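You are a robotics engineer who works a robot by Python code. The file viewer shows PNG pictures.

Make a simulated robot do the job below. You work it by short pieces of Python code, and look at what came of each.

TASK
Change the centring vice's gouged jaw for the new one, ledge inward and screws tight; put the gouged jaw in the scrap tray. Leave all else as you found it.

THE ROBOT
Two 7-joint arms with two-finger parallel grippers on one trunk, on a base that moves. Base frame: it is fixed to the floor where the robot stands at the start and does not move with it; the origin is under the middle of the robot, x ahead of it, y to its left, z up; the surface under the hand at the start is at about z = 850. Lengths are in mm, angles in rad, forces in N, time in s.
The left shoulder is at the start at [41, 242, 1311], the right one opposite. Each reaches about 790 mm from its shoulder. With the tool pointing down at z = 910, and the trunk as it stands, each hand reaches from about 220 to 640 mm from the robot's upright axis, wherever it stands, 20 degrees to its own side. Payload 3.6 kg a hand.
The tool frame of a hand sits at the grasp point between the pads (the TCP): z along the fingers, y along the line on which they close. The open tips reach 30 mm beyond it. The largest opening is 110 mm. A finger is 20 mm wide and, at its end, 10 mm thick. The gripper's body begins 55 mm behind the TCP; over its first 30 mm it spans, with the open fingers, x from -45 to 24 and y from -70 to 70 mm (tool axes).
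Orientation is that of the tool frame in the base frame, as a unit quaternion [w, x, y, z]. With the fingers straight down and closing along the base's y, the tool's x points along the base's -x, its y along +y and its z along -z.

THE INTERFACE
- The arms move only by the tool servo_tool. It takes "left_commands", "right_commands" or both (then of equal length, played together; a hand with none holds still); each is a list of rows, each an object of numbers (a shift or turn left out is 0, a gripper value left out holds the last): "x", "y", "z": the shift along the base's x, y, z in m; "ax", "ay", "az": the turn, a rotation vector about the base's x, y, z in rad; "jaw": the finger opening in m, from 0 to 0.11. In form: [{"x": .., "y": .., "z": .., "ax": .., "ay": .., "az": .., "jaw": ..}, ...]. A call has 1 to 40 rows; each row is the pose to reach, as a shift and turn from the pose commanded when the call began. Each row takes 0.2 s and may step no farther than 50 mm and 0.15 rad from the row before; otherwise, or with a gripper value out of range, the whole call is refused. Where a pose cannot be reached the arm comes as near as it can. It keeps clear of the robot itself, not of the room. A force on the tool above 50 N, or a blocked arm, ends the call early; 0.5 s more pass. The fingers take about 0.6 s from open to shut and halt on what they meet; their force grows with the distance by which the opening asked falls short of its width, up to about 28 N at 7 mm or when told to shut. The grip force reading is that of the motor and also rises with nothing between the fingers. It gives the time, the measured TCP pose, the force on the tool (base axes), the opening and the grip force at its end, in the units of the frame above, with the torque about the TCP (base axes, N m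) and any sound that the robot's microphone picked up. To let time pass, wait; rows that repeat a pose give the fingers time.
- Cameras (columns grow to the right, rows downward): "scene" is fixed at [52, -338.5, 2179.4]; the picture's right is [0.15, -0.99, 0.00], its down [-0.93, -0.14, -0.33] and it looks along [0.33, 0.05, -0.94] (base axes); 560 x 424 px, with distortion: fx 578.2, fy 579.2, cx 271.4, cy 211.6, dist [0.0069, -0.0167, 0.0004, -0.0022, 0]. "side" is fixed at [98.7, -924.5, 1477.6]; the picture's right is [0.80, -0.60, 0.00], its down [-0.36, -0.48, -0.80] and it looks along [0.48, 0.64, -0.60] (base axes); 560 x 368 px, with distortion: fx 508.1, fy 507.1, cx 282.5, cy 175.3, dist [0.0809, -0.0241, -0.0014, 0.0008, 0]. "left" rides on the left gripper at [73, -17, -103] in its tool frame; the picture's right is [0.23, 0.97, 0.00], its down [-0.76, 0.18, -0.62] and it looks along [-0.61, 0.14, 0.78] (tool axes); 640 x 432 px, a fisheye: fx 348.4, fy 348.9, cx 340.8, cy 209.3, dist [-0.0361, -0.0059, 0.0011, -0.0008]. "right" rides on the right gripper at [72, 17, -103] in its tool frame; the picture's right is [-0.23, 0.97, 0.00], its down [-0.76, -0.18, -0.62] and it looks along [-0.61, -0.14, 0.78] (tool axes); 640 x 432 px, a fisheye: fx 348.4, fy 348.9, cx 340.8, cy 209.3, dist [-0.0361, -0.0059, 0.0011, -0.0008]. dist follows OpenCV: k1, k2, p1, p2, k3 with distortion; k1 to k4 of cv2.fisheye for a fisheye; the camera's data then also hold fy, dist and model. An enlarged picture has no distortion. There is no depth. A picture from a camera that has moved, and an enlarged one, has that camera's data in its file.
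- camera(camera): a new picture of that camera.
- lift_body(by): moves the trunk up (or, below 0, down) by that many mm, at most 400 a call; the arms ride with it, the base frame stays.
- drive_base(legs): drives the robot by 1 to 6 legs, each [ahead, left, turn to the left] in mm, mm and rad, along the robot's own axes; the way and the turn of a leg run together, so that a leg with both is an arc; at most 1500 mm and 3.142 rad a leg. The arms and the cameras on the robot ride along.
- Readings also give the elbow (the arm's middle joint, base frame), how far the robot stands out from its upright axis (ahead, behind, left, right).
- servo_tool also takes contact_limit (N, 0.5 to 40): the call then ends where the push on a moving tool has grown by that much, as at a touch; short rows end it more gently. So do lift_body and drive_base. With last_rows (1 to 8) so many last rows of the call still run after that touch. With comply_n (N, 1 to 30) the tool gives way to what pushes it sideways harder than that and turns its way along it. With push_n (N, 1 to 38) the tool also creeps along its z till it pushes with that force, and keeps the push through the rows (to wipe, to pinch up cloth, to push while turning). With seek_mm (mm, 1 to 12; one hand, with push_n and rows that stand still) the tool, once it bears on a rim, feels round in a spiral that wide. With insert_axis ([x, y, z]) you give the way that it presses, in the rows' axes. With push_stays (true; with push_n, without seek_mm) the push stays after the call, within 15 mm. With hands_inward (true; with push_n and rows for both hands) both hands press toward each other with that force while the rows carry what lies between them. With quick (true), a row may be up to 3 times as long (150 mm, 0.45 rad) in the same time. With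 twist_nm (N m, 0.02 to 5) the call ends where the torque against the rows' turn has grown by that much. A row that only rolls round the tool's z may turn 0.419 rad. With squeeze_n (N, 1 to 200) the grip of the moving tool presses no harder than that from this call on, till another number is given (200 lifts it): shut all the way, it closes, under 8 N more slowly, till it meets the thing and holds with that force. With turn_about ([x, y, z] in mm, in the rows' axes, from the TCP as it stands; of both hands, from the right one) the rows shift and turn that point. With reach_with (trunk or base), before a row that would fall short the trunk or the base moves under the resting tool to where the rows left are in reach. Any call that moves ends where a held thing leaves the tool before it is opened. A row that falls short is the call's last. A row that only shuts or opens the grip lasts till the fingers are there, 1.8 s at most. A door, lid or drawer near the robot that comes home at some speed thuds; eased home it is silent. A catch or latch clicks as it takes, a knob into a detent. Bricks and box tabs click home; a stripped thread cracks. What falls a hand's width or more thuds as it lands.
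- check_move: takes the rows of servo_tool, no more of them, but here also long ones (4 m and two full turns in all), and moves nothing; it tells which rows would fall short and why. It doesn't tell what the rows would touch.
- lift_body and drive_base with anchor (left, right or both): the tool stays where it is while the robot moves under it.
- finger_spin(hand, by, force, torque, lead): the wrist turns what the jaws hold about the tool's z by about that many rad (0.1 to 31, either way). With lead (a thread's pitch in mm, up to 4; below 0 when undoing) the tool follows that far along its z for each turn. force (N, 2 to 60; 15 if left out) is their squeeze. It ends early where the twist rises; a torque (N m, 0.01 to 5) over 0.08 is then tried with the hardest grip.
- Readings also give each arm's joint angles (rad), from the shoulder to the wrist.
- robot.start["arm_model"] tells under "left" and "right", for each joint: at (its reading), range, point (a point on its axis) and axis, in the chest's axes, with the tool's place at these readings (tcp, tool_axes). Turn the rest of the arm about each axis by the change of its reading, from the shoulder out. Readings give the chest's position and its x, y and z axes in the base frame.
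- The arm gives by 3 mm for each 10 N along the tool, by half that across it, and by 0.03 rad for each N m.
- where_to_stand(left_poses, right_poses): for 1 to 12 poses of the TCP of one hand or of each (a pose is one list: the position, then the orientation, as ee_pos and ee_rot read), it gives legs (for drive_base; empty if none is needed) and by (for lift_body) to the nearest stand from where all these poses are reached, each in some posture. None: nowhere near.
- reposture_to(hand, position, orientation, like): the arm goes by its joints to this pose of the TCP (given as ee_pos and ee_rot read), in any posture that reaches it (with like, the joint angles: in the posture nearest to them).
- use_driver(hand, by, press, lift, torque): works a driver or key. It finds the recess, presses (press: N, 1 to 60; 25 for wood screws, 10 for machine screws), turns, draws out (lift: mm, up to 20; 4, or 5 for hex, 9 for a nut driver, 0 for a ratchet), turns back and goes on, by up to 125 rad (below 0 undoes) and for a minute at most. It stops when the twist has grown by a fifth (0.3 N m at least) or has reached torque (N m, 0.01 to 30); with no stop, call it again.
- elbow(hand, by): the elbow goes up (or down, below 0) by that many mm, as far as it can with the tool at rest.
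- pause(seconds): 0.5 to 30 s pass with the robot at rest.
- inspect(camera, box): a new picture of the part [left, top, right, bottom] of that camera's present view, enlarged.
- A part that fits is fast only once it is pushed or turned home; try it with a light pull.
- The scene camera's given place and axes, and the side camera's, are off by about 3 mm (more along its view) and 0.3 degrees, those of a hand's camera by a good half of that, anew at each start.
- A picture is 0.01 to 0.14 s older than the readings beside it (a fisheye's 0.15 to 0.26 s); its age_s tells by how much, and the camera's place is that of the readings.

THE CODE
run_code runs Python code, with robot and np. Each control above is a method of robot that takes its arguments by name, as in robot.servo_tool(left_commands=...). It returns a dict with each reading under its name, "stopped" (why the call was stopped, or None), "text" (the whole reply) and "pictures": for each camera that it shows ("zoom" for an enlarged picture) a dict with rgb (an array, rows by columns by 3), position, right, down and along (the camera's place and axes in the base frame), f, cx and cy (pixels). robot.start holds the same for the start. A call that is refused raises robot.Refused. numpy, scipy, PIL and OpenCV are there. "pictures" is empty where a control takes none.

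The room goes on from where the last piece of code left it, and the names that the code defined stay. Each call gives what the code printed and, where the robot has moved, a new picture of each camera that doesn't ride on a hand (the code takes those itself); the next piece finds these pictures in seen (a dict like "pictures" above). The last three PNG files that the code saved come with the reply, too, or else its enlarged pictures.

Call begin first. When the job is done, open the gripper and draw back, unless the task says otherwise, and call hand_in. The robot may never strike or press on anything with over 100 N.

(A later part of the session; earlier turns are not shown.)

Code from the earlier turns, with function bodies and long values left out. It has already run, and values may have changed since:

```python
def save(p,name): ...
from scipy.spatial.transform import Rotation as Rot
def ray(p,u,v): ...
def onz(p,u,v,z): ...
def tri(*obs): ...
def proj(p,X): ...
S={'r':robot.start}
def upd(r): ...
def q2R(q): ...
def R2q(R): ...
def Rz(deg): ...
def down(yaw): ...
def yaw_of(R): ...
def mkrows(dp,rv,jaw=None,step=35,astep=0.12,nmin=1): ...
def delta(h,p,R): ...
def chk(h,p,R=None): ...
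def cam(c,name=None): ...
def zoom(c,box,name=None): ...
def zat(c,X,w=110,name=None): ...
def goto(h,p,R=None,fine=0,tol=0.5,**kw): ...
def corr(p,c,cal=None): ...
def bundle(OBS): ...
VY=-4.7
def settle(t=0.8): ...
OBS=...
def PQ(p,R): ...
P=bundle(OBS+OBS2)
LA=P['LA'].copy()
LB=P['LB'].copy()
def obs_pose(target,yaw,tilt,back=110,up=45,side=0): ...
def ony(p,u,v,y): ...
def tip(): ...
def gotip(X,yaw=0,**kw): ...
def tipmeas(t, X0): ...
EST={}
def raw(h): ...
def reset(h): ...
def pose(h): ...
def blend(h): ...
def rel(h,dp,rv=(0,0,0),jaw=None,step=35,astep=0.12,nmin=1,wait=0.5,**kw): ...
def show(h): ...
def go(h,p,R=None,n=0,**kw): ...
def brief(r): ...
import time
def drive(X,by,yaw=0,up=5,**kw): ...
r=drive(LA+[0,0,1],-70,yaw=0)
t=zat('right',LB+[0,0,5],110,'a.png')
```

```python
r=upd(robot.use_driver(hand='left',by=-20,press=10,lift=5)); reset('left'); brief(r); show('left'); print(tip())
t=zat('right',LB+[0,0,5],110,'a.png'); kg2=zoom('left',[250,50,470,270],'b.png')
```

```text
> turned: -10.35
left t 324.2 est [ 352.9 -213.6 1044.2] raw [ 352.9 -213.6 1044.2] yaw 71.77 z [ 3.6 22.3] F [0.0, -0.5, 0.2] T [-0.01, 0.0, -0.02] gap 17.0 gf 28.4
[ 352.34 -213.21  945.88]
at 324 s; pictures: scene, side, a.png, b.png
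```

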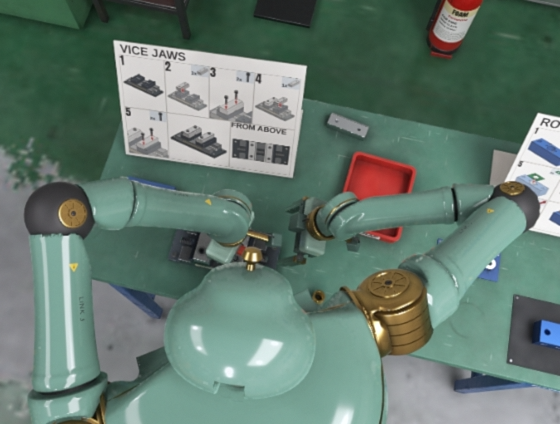

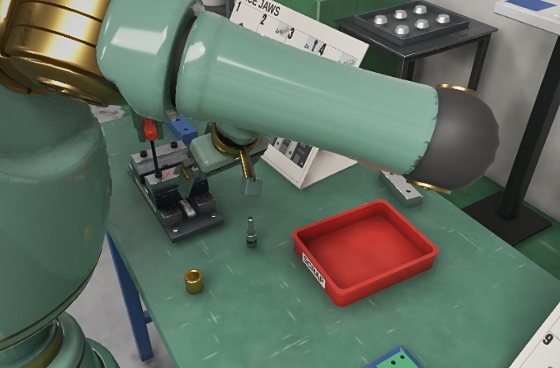

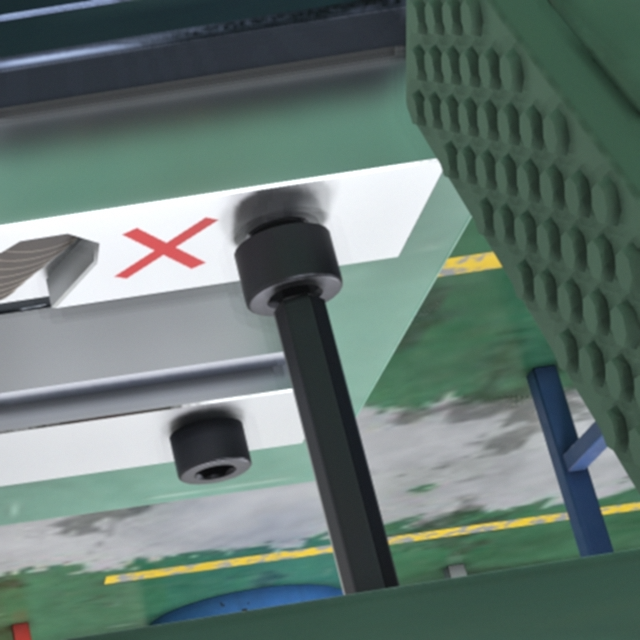

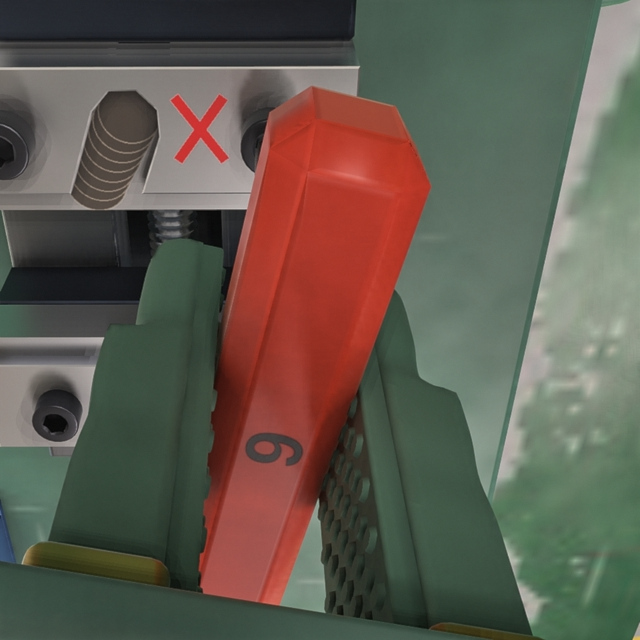

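```python
rel('left',[0,0,25],step=10,contact_limit=10); 
go('left',[360,-200,1110],down(30))
go('left',[420,10,1120],down(0))
reset('right')
go('right',[410,-290,1030],down(60))
go('right',[384,-216,1010],down(-4.7),jaw=0)
print(S['last']['text'])
go('right',[384,-216,985],down(-4.7),n=1)
cam('right','a.png')
```

```text
left t 328.5 est [ 360.6  -199.77 1109.87] raw [ 361.8 -199.3 1109.6] yaw 30.04 z [ 0.8 -0.5] F [0.2, 0.06, -0.64] T [0.0, -0.04, 0.0] gap 17.0 gf 27.8
left t 330.9 est [ 419.9    10.63 1120.13] raw [ 419.7   11.9 1120.4] yaw 0.04 z [-0.7 -2. ] F [-0.12, 0.01, -0.66] T [0.0, 0.01, 0.03] gap 17.0 gf 28.1
right t 333.5 est [ 410.8  -290.15 1030.45] raw [ 411.6 -290.3 1030.9] yaw 60.05 z [-1.9  1.2] F [0.09, 0.0, -0.15] T [-0.03, 0.01, -0.01] gap 110.1 gf 0.0
right t 336.4 est [ 383.83 -216.03 1010.03] raw [ 383.5 -216.1 1010.1] yaw -4.74 z [0.1 2. ] F [0.05, 0.39, 0.24] T [-0.02, 0.0, -0.04] gap 0.1 gf 21.9
time: 335.9
left_ee_pos: [419.7, 12.0, 1120.3]
left_ee_rot: [-0.001, -0.001, 1.0, -0.003]
left_contact_force: [0.5, 0.0, 0.2]
left_torque: [-0.01, -0.02, 0.01]
left_finger_gap: 17.0
left_gripper_force: 27.6
left_joint angles: [1.848, 0.415, -1.892, 1.623, 2.243, -1.592, 1.096]
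left_elbow: [175.0, 151.9, 1376.3]
right_ee_pos: [383.1, -216.1, 1009.7]
right_ee_rot: [0.002, 0.042, 0.999, -0.001]
right_contact_force: [-0.1, 0.6, 0.1]
right_torque: [-0.02, 0.0, 0.02]
right_finger_gap: 0.1
right_gripper_force: 21.9
right_joint angles: [1.339, 0.511, -1.677, 2.112, 1.791, -1.805, 2.805]
right_elbow: [516.5, -473.1, 1231.5]
right joints allow a turn about the tool's z of: [0.175, -6.109]
trunk travel left (down, up): [-430.0, 333.0]
robot x, y, heading: [57.8, -308.4, 0.525]
stands out: [527.0, 310.0, 413.0, 430.0]
chest position: [79.3, -299.3, 1317.1]
chest axes: [[0.8628, 0.5025, -0.0563], [-0.5033, 0.8641, -0.0001], [0.0487, 0.0284, 0.9984]]
right t 338.5 est [ 384.12 -216.32  984.84] raw [ 384.6 -217.6  984.2] yaw -4.72 z [ 0.4 -1.2] F [-0.05, 0.09, 0.3] T [0.01, 0.0, 0.01] gap 0.1 gf 21.8
at 338 s; pictures: scene, side, a.png
```

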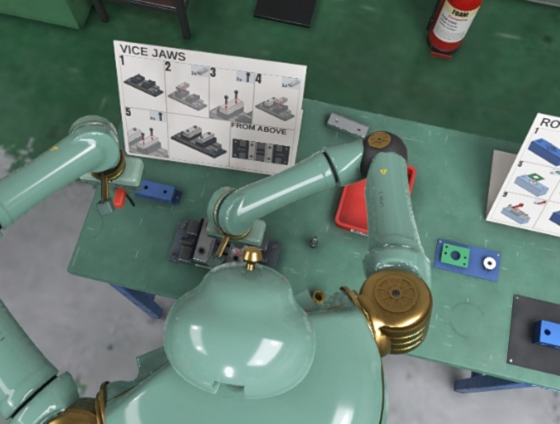

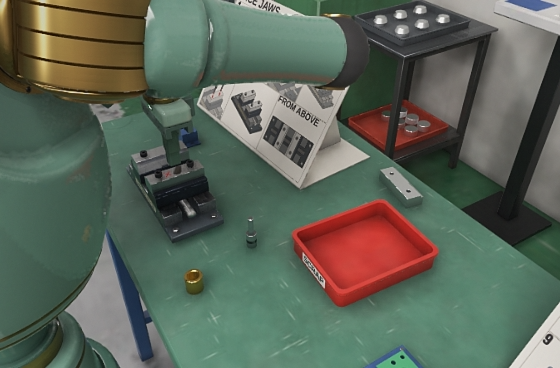

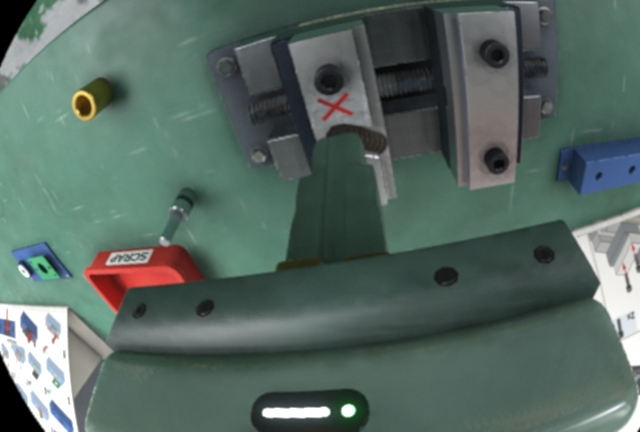

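```python
p0=pose('right')[0]
rel('right',[0,0,-14])
r=rel('right',[0,0,-14],step=1,contact_limit=3); show('right'); brief(r)
settle(0.5); show('right')
rel('right',[0,0,25]); show('right')
```

```text
!! stopped in row 9 (right hand): the force on the tool changed by as much as was asked; the commanded pose now lies on the row's line, as far along as the tool got []
right t 341.9 est [ 384.4 -216.5  963.9] raw [ 384.4 -216.5  963.9] yaw -4.70 z [ 1.8 -6.1] F [-0.8, -1.2, 1.9] T [-0.02, 0.03, 0.02] gap 0.1 gf 22.0
  > right joints allow a turn about the tool's z of: [0.175, -5.76]
  > stopped in row 9 (right hand): the force on the tool changed by as much as was asked; the commanded pose now lies on the row's line, as far along as the tool got
right t 342.5 est [ 384.4 -216.5  963.9] raw [ 384.4 -216.5  963.9] yaw -4.70 z [ 1.8 -6.1] F [-0.34, -0.58, 1.32] T [-0.03, 0.06, 0.02] gap 0.1 gf 22.2
right t 343.6 est [ 384.65 -217.45  989.35] raw [ 384.9 -218.4  989.8] yaw -4.76 z [ 1.7 -6.1] F [-0.2, 0.22, 0.16] T [0.01, 0.0, -0.01] gap 0.1 gf 21.8
at 344 s; pictures: scene, side
```

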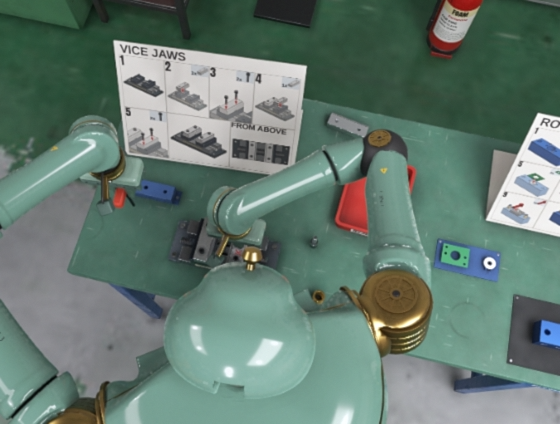

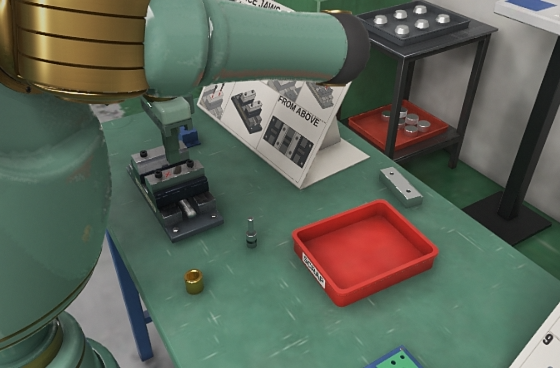

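```python
ZJ=934.2
RA=np.array([413.7,-218.7,ZJ]);RB=np.array([354.0,-213.6,ZJ])
go('right',[RA[0],RA[1],1000],down(90),jaw=28)
go('right',[RA[0],RA[1],985],down(90),n=1)
z=zat('right',RA+[0,0,12],110,'a.png'); print(proj(corr(z,'right'),RA+[0,0,13]))
go('right',[RA[0],RA[1],966],down(90),step=5,contact_limit=4)
z=zat('right',RA+[0,0,12],110,'b.png'); print(proj(corr(z,'right'),RA+[0,0,13]))
```

```text
right t 348.0 est [ 413.4  -218.67  999.9 ] raw [ 412.8 -218.6  999.7] yaw 89.95 z [-2.8 -1.9] F [0.14, 0.3, 0.05] T [0.01, 0.01, 0.02] gap 28.1 gf 0.0
right t 350.1 est [ 413.3 -218.6  984.9] raw [ 411.7 -218.2  984.5] yaw 89.97 z [0.3 0.8] F [-0.48, -0.06, 0.3] T [-0.01, -0.02, 0.0] gap 28.1 gf 0.1
[330.59 328.69]
right t 351.8 est [ 413.85 -218.87  966.13] raw [ 414.6 -219.7  966.8] yaw 90.05 z [-0.2  0.7] F [0.54, 0.02, -0.15] T [-0.01, -0.03, 0.02] gap 28.1 gf 0.1
[325.4 326.2]
at 352 s; pictures: scene, side, a.png, b.png
```

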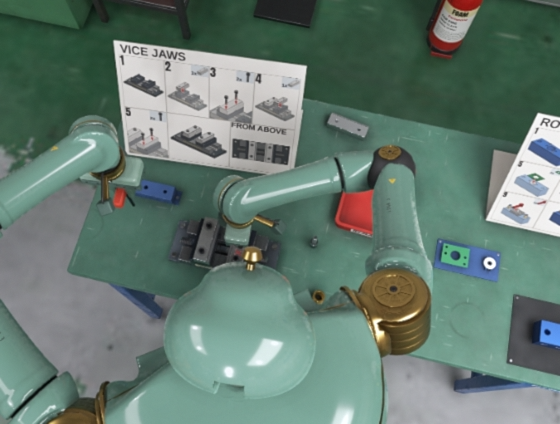

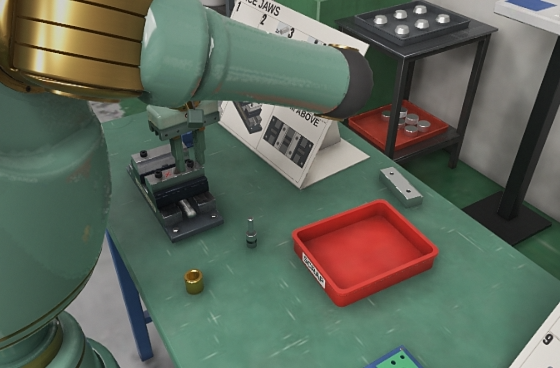

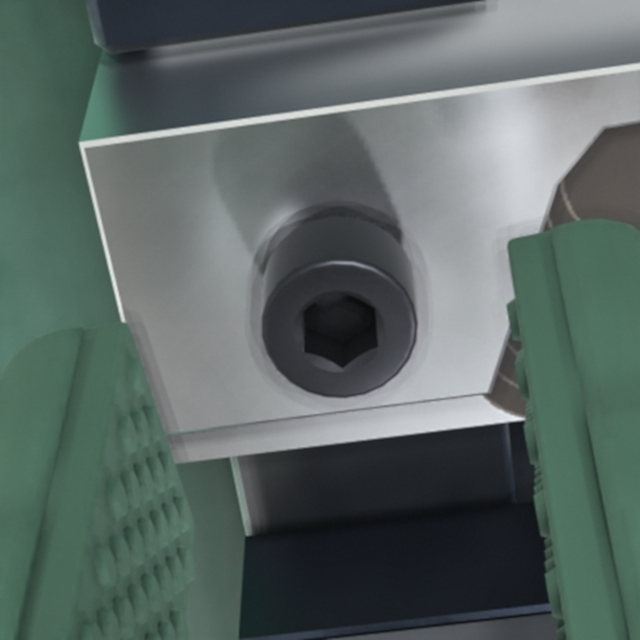

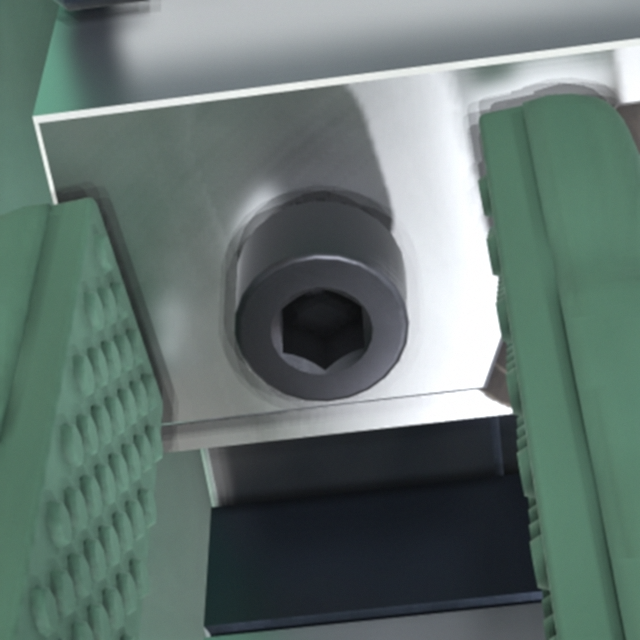

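```python
r=upd(robot.finger_spin(hand='right',by=-31,force=15,lead=-1.25)); reset('right'); brief(r); show('right')
z=zat('right',RA+[0,0,15],140,'a.png'); zs=zoom('side',[135,130,228,191],'b.png')
```

```text
> fingers rolled: -9.948
  > strokes: 4
  > stopped: it has come off its thread and is still held
right t 384.1 est [ 413.9 -220.3  972.5] raw [ 413.9 -220.3  972.5] yaw -59.75 z [-3.7 -2.5] F [-0.5, 0.0, 0.4] T [0.0, 0.01, -0.01] gap 12.0 gf 15.3
at 384 s; pictures: scene, side, a.png, b.png
```

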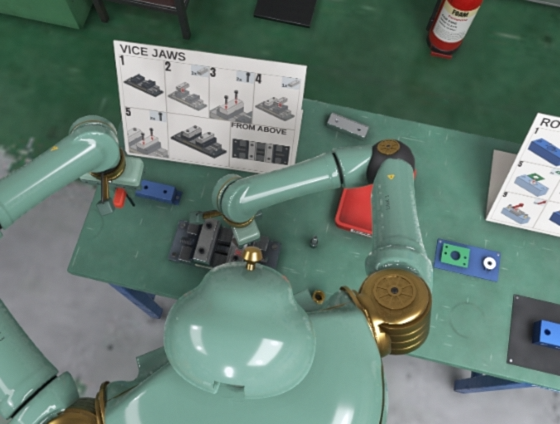

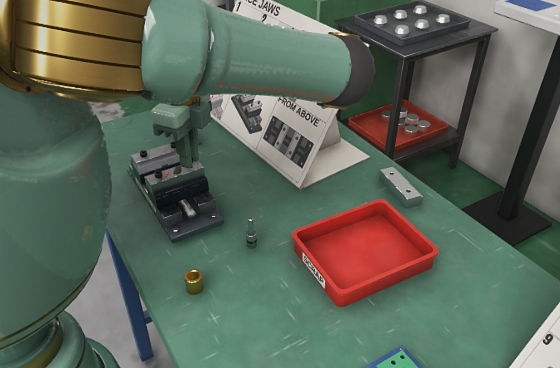

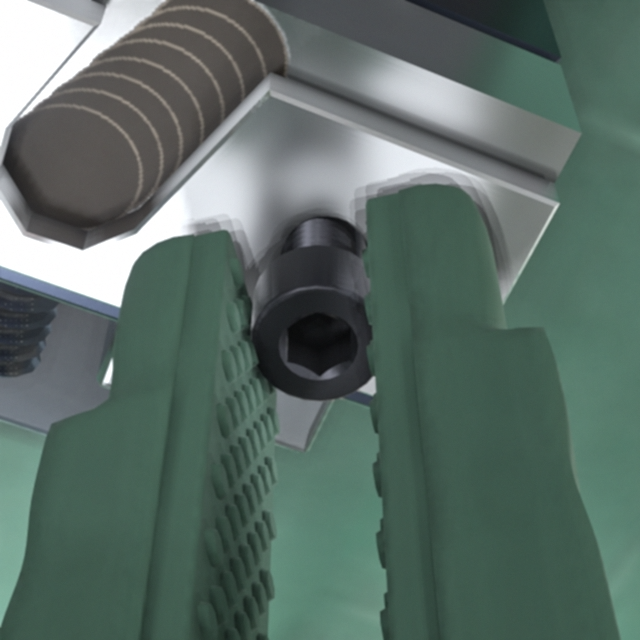

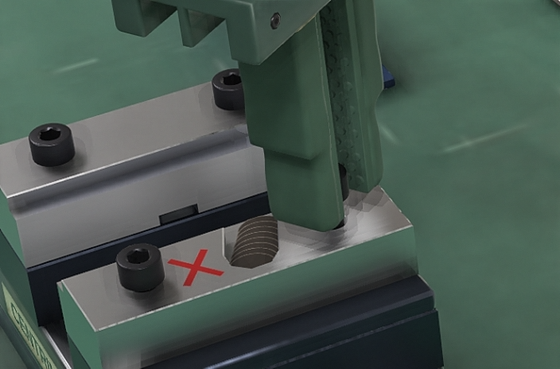

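```python
print(S['r']['right_joint angles'])
r=rel('right',[0,0,-4.5],step=0.5,contact_limit=2); show('right')
r=rel('right',[0,0,0],jaw=28,nmin=3); show('right')
z=zat('right',RA+[0,0,15],140,'a.png')
rel('right',[0,0,30])
go('right',[RB[0],RB[1],1000],down(-60))
print(S['last']['text'])
```

```text
[1.197, 0.553, -1.606, 1.995, 1.696, -1.799, -2.684]
right t 386.7 est [ 413.65 -219.1   968.2 ] raw [ 413.4 -217.9  968.4] yaw -59.75 z [-3.7 -2.5] F [1.4, 0.23, -0.13] T [0.02, -0.05, -0.01] gap 11.7 gf 28.5
right t 388.1 est [ 413.5  -218.6   968.27] raw [ 413.2 -217.6  968.4] yaw -59.75 z [-3.7 -2.5] F [-0.27, -0.15, 0.01] T [0.01, 0.02, -0.02] gap 28.0 gf 0.0
right t 390.7 est [ 353.94 -213.72 1000.14] raw [ 353.7 -214.2 1000.7] yaw -59.95 z [ 0.1 -0.5] F [-0.45, -0.38, -0.1] T [0.02, 0.01, 0.0] gap 28.0 gf 0.0
time: 390.2
left_ee_pos: [420.0, 11.8, 1120.3]
left_ee_rot: [-0.002, -0.001, 1.0, -0.003]
left_contact_force: [-0.7, -1.5, 0.0]
left_torque: [0.03, 0.03, 0.02]
left_finger_gap: 17.0
left_gripper_force: 27.5
left_joint angles: [1.847, 0.415, -1.892, 1.621, 2.243, -1.59, 1.096]
left_elbow: [174.7, 151.5, 1373.1]
right_ee_pos: [353.6, -214.3, 1000.5]
right_ee_rot: [0.001, 0.498, 0.867, -0.001]
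right_contact_force: [0.5, 0.0, -0.3]
right_torque: [-0.02, 0.03, 0.01]
right_finger_gap: 28.0
right_gripper_force: 0.1
right_joint angles: [1.274, 0.454, -1.669, 2.14, 1.763, -1.864, -2.41]
right_elbow: [507.1, -457.0, 1216.3]
right joints allow a turn about the tool's z of: [5.411, -0.524]
trunk travel left (down, up): [-432.0, 332.0]
robot x, y, heading: [57.8, -308.5, 0.525]
stands out: [528.0, 310.0, 413.0, 412.0]
chest position: [79.9, -299.0, 1318.2]
chest axes: [[0.8628, 0.5025, -0.0562], [-0.5032, 0.8641, 0.0003], [0.0487, 0.028, 0.9984]]
at 391 s; pictures: scene, side, a.png
```

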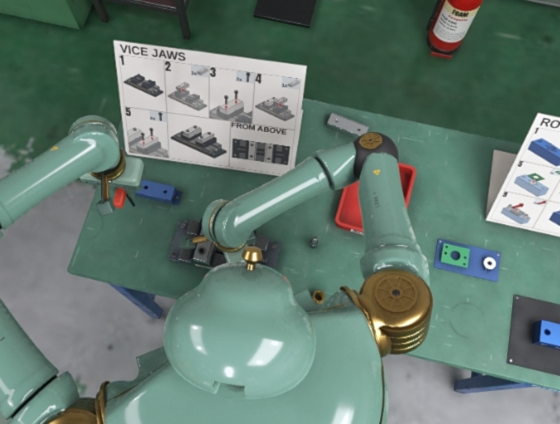

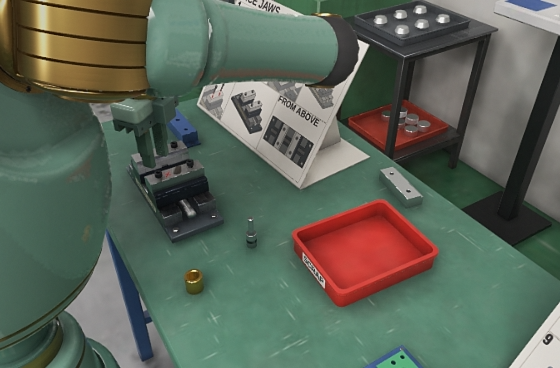

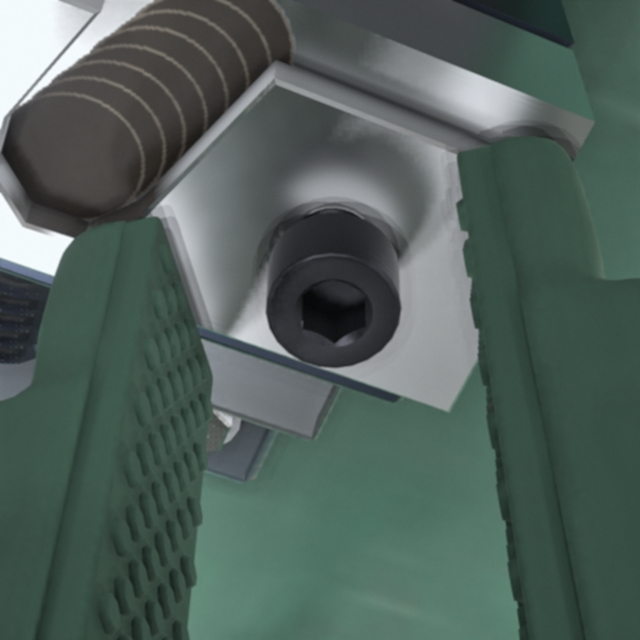

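```python
go('right',[RB[0],RB[1],1000],down(200))
go('right',[RB[0],RB[1],1000],down(90))
go('right',[RB[0],RB[1],985],down(90),n=1)
r=go('right',[RB[0],RB[1],965.8],down(90),step=5,contact_limit=4)
z=zat('right',RB+[0,0,12],110,'a.png'); print(proj(corr(z,'right'),RB+[0,0,12]))
```

```text
right t 394.6 est [ 353.93 -214.13 1000.  ] raw [ 353.8 -215.2 1000. ] yaw -159.99 z [0. 0.] F [0.01, -0.19, 0.1] T [-0.01, -0.06, 0.01] gap 28.0 gf 0.1
right t 398.8 est [ 354.2  -213.3   999.97] raw [ 354.6 -212.7  999.9] yaw 90.05 z [-0.   0.9] F [0.16, -0.11, -0.2] T [0.01, -0.01, -0.03] gap 28.0 gf 0.0
right t 400.8 est [ 353.92 -213.6   985.08] raw [ 353.6 -213.6  985.4] yaw 90.03 z [-0.   0.6] F [0.19, 0.04, -0.3] T [0.0, -0.04, -0.02] gap 28.0 gf 0.1
right t 402.5 est [ 354.05 -213.67  966.07] raw [ 354.3 -214.   967.4] yaw 90.03 z [-0.   0.5] F [0.08, 0.0, -0.01] T [-0.01, 0.03, -0.01] gap 28.0 gf 0.0
[326.   318.05]
at 403 s; pictures: scene, side, a.png
```

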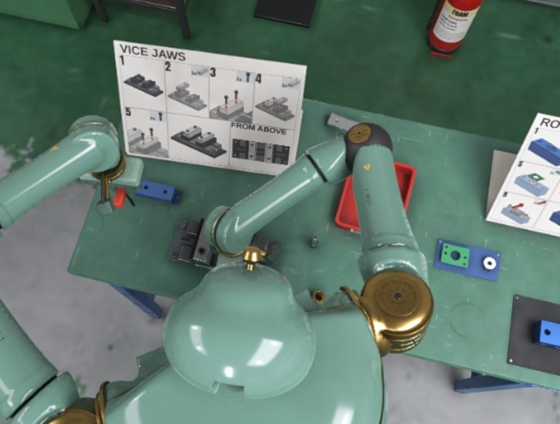

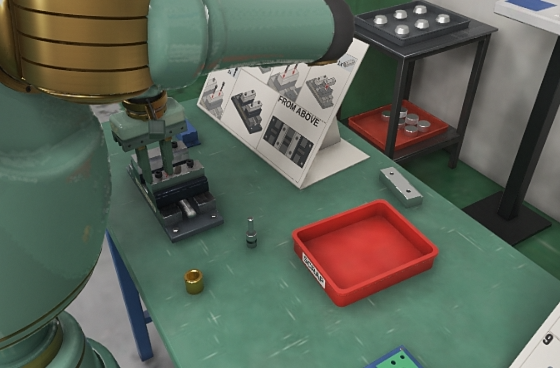

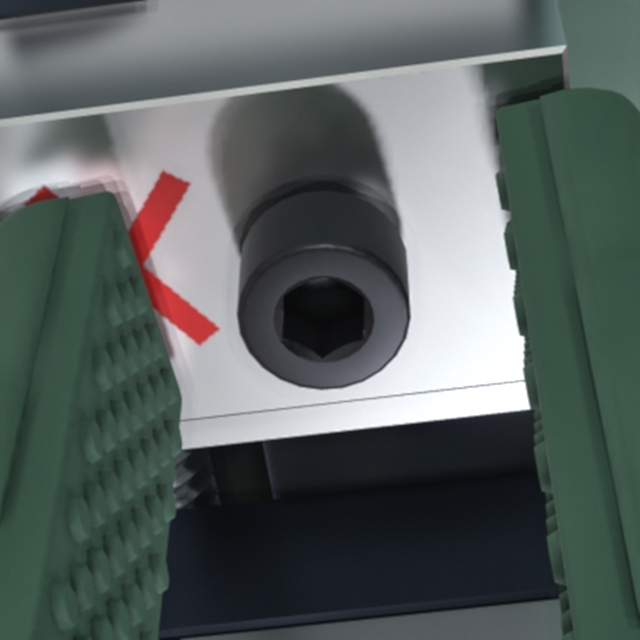

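```python
r=upd(robot.finger_spin(hand='right',by=-31,force=15,lead=-1.25)); reset('right'); brief(r); show('right'); print(r['right_joint angles'])
z=zat('right',RB+[0,0,15],140,'a.png'); zs=zoom('side',[125,130,218,191],'b.png')
```

```text
> fingers rolled: -16.406
  > strokes: 6
  > stopped: it has come off its thread and is still held
right t 458.5 est [ 354.1 -213.2  974.9] raw [ 354.1 -213.2  974.9] yaw -49.80 z [-1.8  0.8] F [-0.1, -0.2, -0.3] T [0.0, 0.02, 0.01] gap 12.2 gf 13.4
[1.48, 0.391, -1.965, 2.098, 1.648, -1.497, -2.66]
at 458 s; pictures: scene, side, a.png, b.png
```

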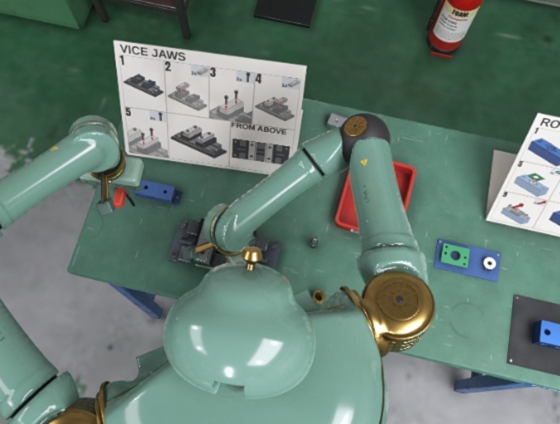

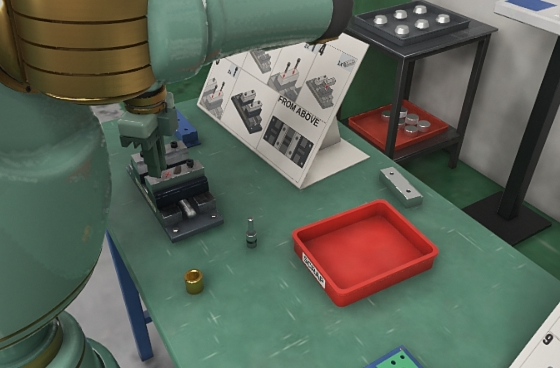

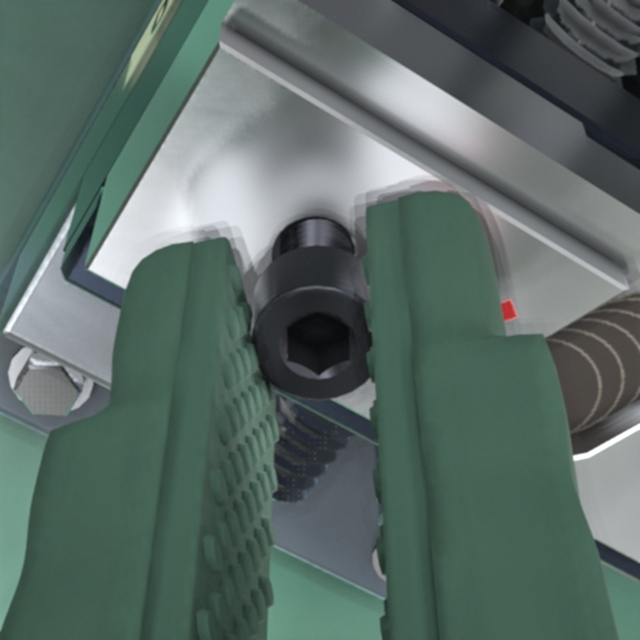

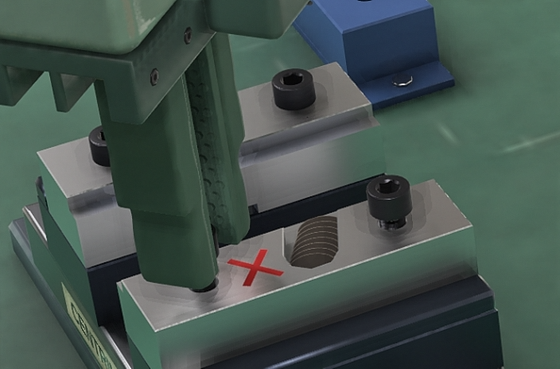

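```python
r=rel('right',[0,0,-5],step=0.5,contact_limit=2); show('right')
r=rel('right',[0,0,0],jaw=28,nmin=3); show('right')
rel('right',[0,0,32])
v2a,v2b=OBS[6][1],OBS[7][1]; v3a,v3b=OBS[14][1],OBS[15][1]; v1a=OBS[0][1]
c=lambda p:corr(p,'right')
U=Rz(VY).apply([1,0,0]);N=Rz(VY).apply([0,1,0])
MID=(P['A']+P['B'])/2
def loc(X): d=X-MID; return np.array([d@U,d@N,X[2]-936])
for ob in[((c(v2a),197,107),(c(v3a),447,45)),((c(v2a),164,17),(c(v3a),545,24),(c(v1a),82,265)),((c(v2b),467,50),(c(v3b),470,324))]:
    X,e=tri(*ob); print(loc(X),e)
MR=(RA+RB)/2
go('right',[MR[0],MR[1],1005],down(250),jaw=56)
go('right',list((MR+3*N)[:2])+[1000],down(175.3),n=1)
cam('right','a.png'); zoom('side',[125,130,218,191],'b.png')
```

```text
!! stopped in row 10 (right hand): the force on the tool changed by as much as was asked; the commanded pose now lies on the row's line, as far along as the tool got []
right t 461.3 est [ 353.7 -214.4  968.9] raw [ 353.7 -214.4  968.9] yaw -49.80 z [-3.5 -2.8] F [-1.0, -1.7, -1.5] T [-0.04, 0.03, 0.0] gap 12.1 gf 27.8
right t 462.8 est [ 354.15 -213.65  968.75] raw [ 354.6 -212.9  968.6] yaw -49.80 z [-3.1 -1.9] F [-0.17, -0.01, -0.3] T [0.0, 0.0, 0.04] gap 27.8 gf 0.0
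[ 48.91 -16.21 -18.49] [0.05 0.05]
[ 48.83 -26.08 -17.42] [0.47 0.27 0.38]
[-49.66 -15.7  -17.63] [0.29 0.29]
right t 466.7 est [ 384.07 -216.27 1005.  ] raw [ 384.5 -216.5 1005. ] yaw -110.07 z [ 0.9 -0.2] F [0.08, -0.17, 0.24] T [0.01, -0.02, 0.0] gap 55.6 gf 0.1
right t 470.7 est [ 384.25 -213.27  999.62] raw [ 384.7 -213.6  998.5] yaw 175.27 z [-0.5 -0.5] F [0.36, 0.12, 0.01] T [-0.01, -0.03, 0.01] gap 55.6 gf 0.0
at 471 s; pictures: scene, side, a.png, b.png
```

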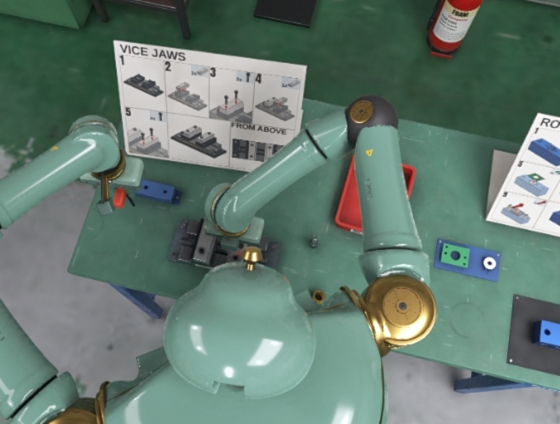

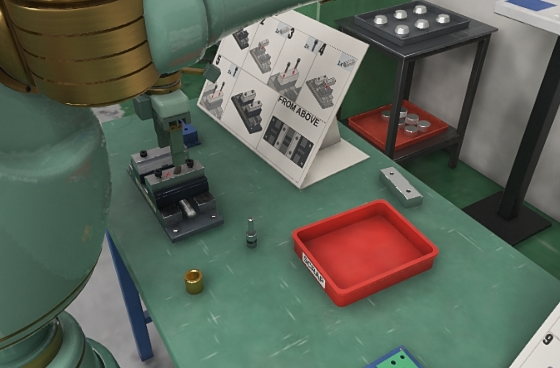

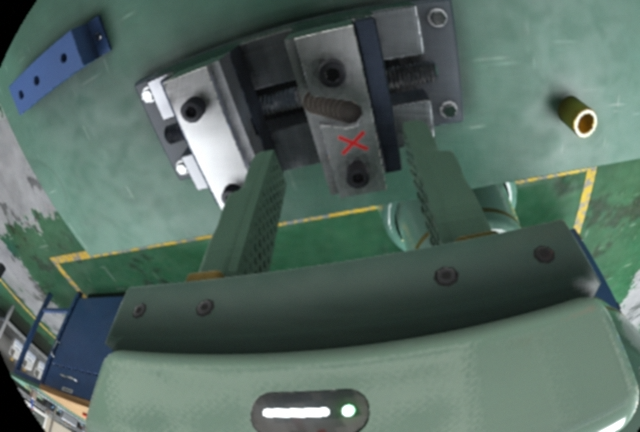

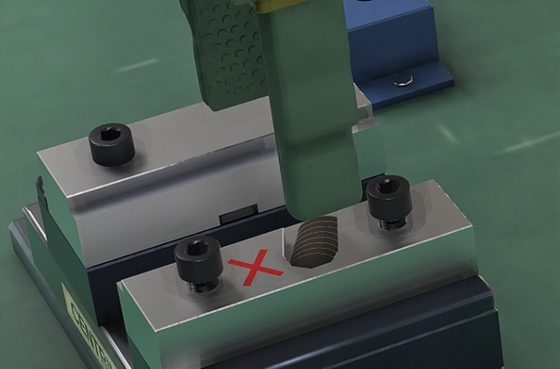

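```python
G=MR+3*N
go('right',[G[0],G[1],975],down(175.3),jaw=50)
r=go('right',[G[0],G[1],949.7],down(175.3),step=5,contact_limit=5)
if not r['stopped']:
    upd(robot.servo_tool(right_commands=[{'jaw':0.0}],squeeze_n=8)); show('right')
    upd(robot.servo_tool(right_commands=[{'jaw':0.0}]*3,squeeze_n=200)); settle(0.5); show('right')
    JHOME=pose('right')
    ref0=cam('right'); ref1=zoom('right',[230,40,450,260],'a.png')
    for i in range(4):
        r=rel('right',[0,0,2.5],step=1.25,contact_limit=15); show('right')
        if r['stopped']: break
    zoom('side',[125,130,218,191],'b.png')
```

```text
right t 472.0 est [ 384.   -213.13  974.94] raw [ 383.6 -213.   974.7] yaw 175.28 z [-0.4 -0.4] F [-0.01, -0.56, -0.06] T [0.0, -0.03, 0.0] gap 49.6 gf 0.1
right t 474.1 est [ 384.01 -213.17  949.78] raw [ 383.6 -213.2  950.2] yaw 175.28 z [-0.3 -0.3] F [0.15, -0.23, 0.06] T [0.02, -0.03, -0.05] gap 49.6 gf 0.0
right t 475.4 est [ 384.01 -213.17  949.78] raw [ 383.7 -213.2  949.6] yaw 175.28 z [-0.3 -0.3] F [0.22, 0.09, -0.02] T [0.0, -0.02, 0.02] gap 34.7 gf 7.9
right t 476.6 est [ 384.01 -213.17  949.78] raw [ 384.8 -212.7  949.8] yaw 175.28 z [-0.3 -0.3] F [0.4, 0.18, -0.65] T [-0.06, -0.03, -0.04] gap 34.5 gf 27.7
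right t 477.8 est [ 383.97 -213.19  952.47] raw [ 383.7 -213.3  953.6] yaw 175.27 z [-0.  -0.6] F [0.03, -0.28, -0.41] T [-0.03, -0.01, -0.05] gap 34.5 gf 27.7
right t 479.0 est [ 384.06 -213.15  954.91] raw [ 384.7 -212.9  954.5] yaw 175.26 z [ 0.2 -0.8] F [-0.24, 0.03, -2.09] T [0.0, -0.01, 0.04] gap 34.5 gf 27.8
right t 480.1 est [ 384.16 -213.02  957.42] raw [ 385.  -212.   957.5] yaw 175.25 z [ 0.4 -0.7] F [-1.11, -0.31, -6.3] T [0.03, -0.02, 0.0] gap 34.5 gf 27.2
right t 481.3 est [ 384.05 -213.12  959.84] raw [ 383.1 -213.9  959.2] yaw 175.24 z [ 0.6 -0.8] F [0.37, 0.24, -2.24] T [-0.02, 0.0, 0.03] gap 34.5 gf 27.8
at 481 s; pictures: scene, side, a.png, b.png
```

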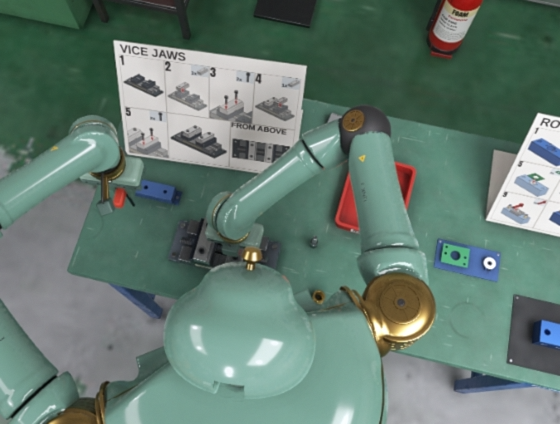

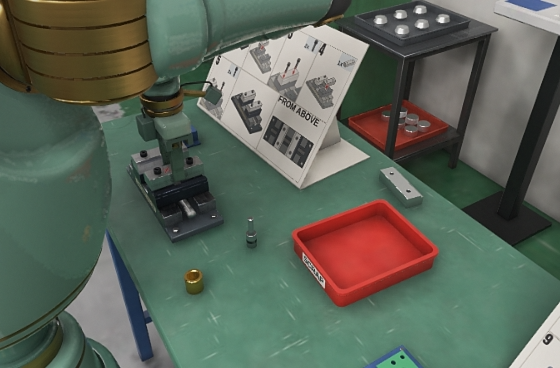

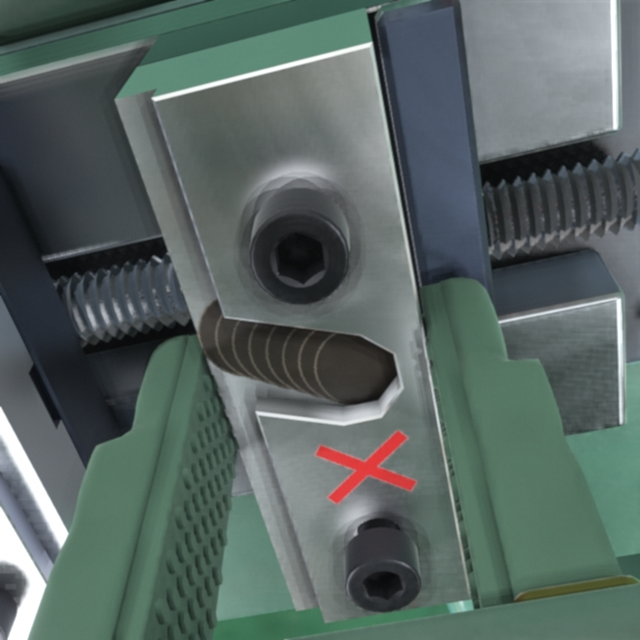

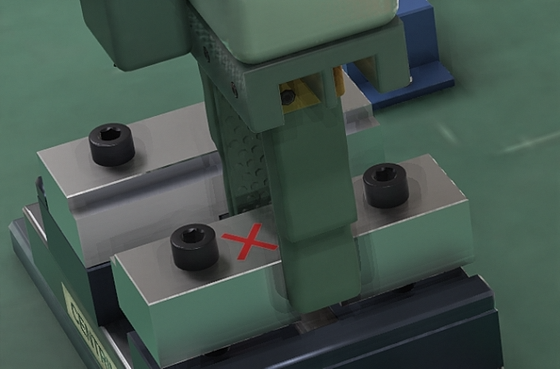

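```python
r=rel('right',[0,0,20],step=5,contact_limit=8); show('right')
r=rel('right',[0,0,30],step=15); show('right')
zoom('side',[125,110,218,171],'a.png')
PARK=np.array([508,-235,0.])
go('right',[PARK[0],PARK[1],1010],down(175.3),step=20)
go('right',[PARK[0],PARK[1],915],down(175.3),step=20)
zoom('side',[200,130,293,191],'b.png'); zoom('side',[125,130,218,191],'c.png')
```

```text
right t 483.0 est [ 384.1  -213.17  979.7 ] raw [ 384.5 -213.6  978.6] yaw 175.24 z [ 0.7 -1. ] F [-0.09, -0.05, -2.11] T [0.02, 0.03, -0.02] gap 34.5 gf 27.7
right t 484.4 est [ 384.1  -213.22 1009.63] raw [ 384.1 -213.6 1009. ] yaw 175.23 z [ 0.9 -1.1] F [-0.29, -0.18, -2.62] T [-0.03, 0.04, -0.01] gap 34.5 gf 27.1
right t 486.7 est [ 508.4  -235.   1010.17] raw [ 509.2 -235.  1010.5] yaw 175.26 z [ 0.6 -0.7] F [-0.06, 0.04, -2.76] T [0.0, -0.01, 0.01] gap 34.5 gf 27.5
right t 488.6 est [ 507.9  -235.17  915.13] raw [ 507.7 -235.5  915.4] yaw 175.26 z [ 0.6 -0.7] F [0.19, -0.04, -2.65] T [0.03, 0.01, 0.02] gap 34.5 gf 27.9
at 489 s; pictures: scene, side, a.png, b.png, c.png
```

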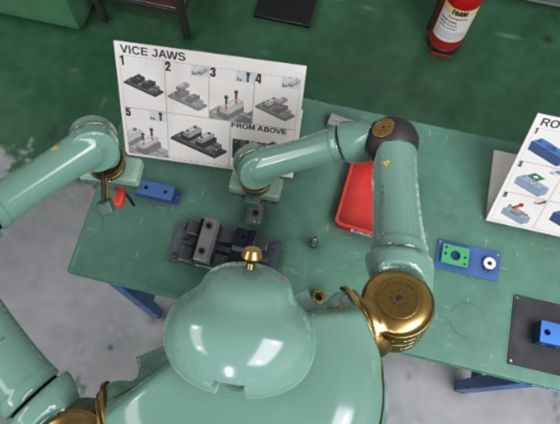

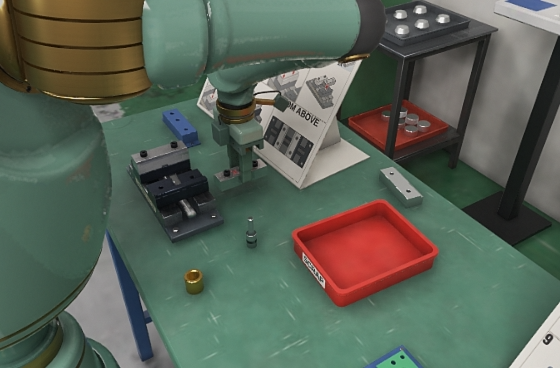

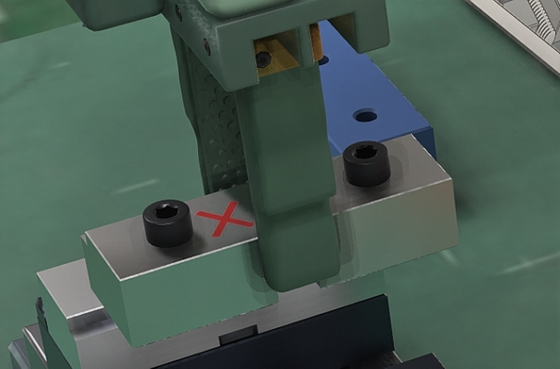

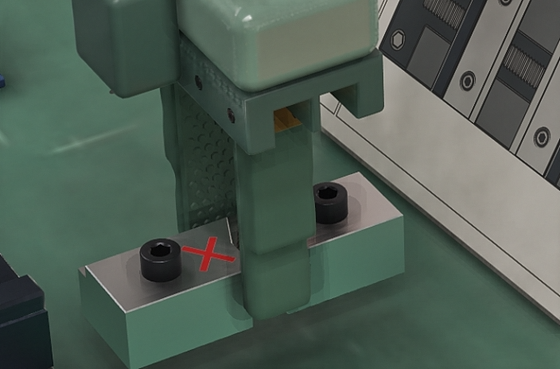

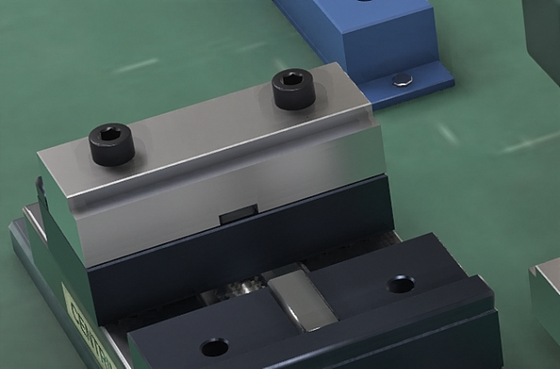

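```python
rel('right',[0,0,-12],step=6,contact_limit=4); show('right')
r=rel('right',[0,0,-22],step=1.5,contact_limit=4); settle(0.5); show('right')
PARKPOSE=pose('right')
zoom('side',[200,140,293,201],'a.png')
```

```text
right t 489.9 est [ 508.07 -235.25  903.1 ] raw [ 508.6 -235.5  903. ] yaw 175.24 z [ 1. -1.] F [-0.33, 0.62, -2.45] T [0.01, 0.0, 0.01] gap 34.5 gf 27.5
!! stopped in row 12 (right hand): the force on the tool changed by as much as was asked; the commanded pose now lies on the row's line, as far along as the tool got []
right t 493.2 est [ 508.6 -234.3  889.1] raw [ 508.5 -234.2  889.1] yaw 175.19 z [ 1.9 -2.1] F [0.05, -0.18, -1.01] T [-0.01, 0.03, 0.0] gap 34.5 gf 27.6
at 493 s; pictures: scene, side, a.png
```

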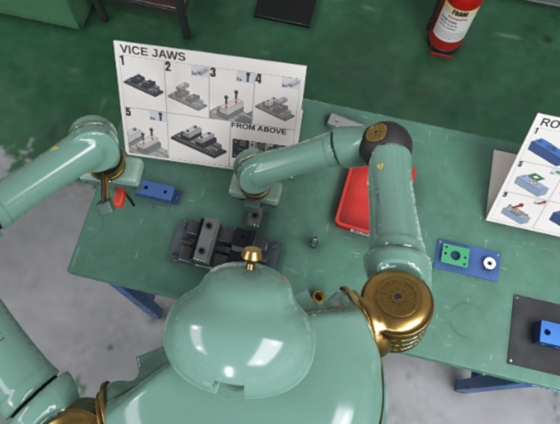

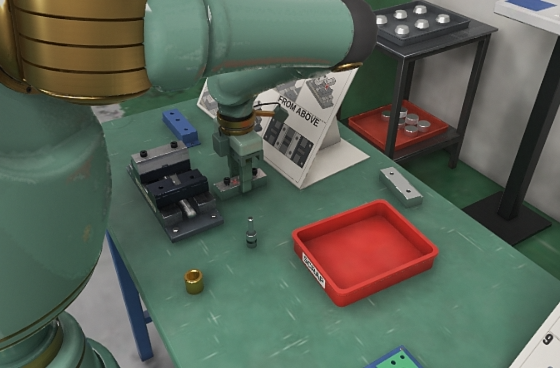

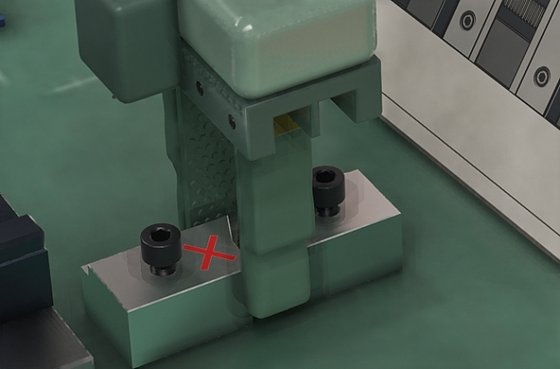

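```python
rel('right',[0,0,0],jaw=52,nmin=3)
rel('right',[0,0,110],step=25)
go('right',[400,-225,995],down(175.3),jaw=70)
s1=zat('right',MR+[0,0,-25],200,'a.png')
go('right',[385,-240,985],down(90),jaw=110)
s2=zat('right',MR+[0,0,-25],200,'b.png')
```

```text
right t 498.4 est [ 399.73 -224.97  995.6 ] raw [ 399.2 -224.9  996.8] yaw 175.34 z [-0.  -0.7] F [0.1, -0.1, 0.04] T [0.03, -0.01, -0.01] gap 69.5 gf 0.0
right t 501.9 est [ 384.57 -239.77  985.1 ] raw [ 383.7 -239.3  985.3] yaw 90.00 z [1.4 0.5] F [-0.01, -0.28, -0.02] T [0.02, 0.01, -0.02] gap 109.4 gf 0.1
at 502 s; pictures: scene, side, a.png, b.png
```

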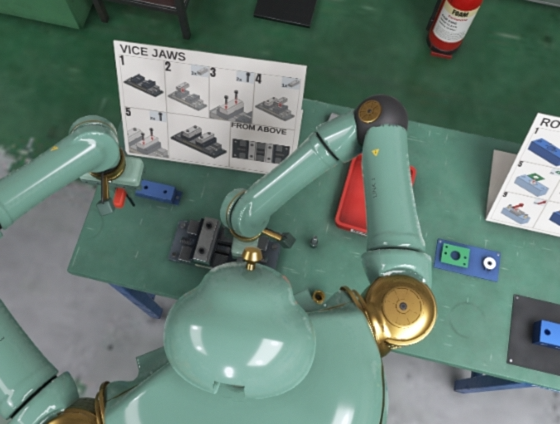

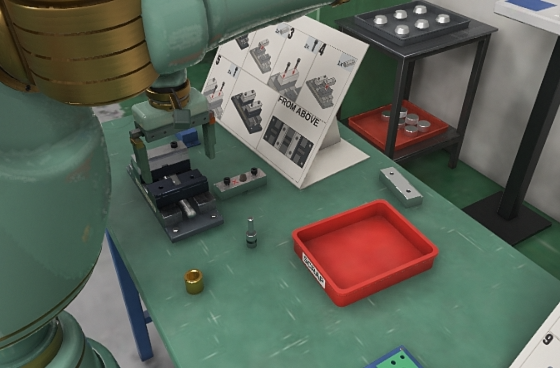

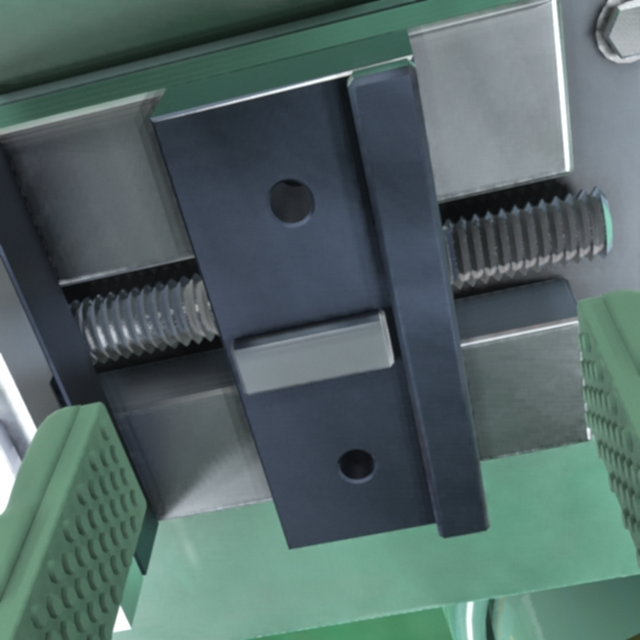

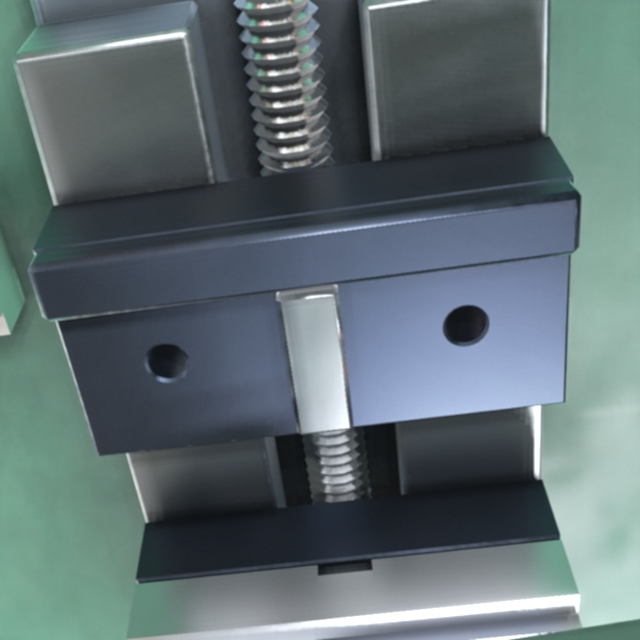

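```python
HA,e=tri((c(s1),292,201),(c(s2),167,363)); print(HA,e)
HB,e=tri((c(s1),356,465),(c(s2),466,325)); print(HB,e)
go('right',[450,-400,1020],down(80))
go('right',[640,-440,1000],down(75)); print(S['r']['right_elbow'])
go('right',[740,-460,950],down(75)); print(S['r']['right_elbow'],S['r']['right_joint angles'])
cam('right','a.png')
n1=zat('right',[758,-428,874],190,'b.png')
```

```text
[ 414.04 -219.42  914.31] [0.33 0.33]
[ 354.77 -213.9   913.36] [0.11 0.11]
right t 504.0 est [ 450.37 -399.83 1019.87] raw [ 451.1 -399.5 1019.6] yaw 80.06 z [-0.1 -0.9] F [0.07, -0.05, 0.17] T [-0.03, 0.02, 0.02] gap 109.4 gf 0.2
right t 506.1 est [ 640.17 -439.93 1000.07] raw [ 640.5 -439.8 1000.2] yaw 75.02 z [1.5 0.3] F [-0.3, -0.02, -0.1] T [-0.02, 0.01, 0.01] gap 109.4 gf 0.0
[486.6, -652.0, 1313.2]
right t 507.8 est [ 739.8  -459.93  950.1 ] raw [ 739.4 -459.8  950.3] yaw 74.96 z [1.5 0.3] F [0.18, 0.47, 0.17] T [0.04, -0.01, 0.01] gap 109.4 gf 0.0
[514.7, -587.5, 1272.9] [1.471, 0.89, -1.984, 1.018, 2.129, -1.253, -0.342]
at 508 s; pictures: scene, side, a.png, b.png
```

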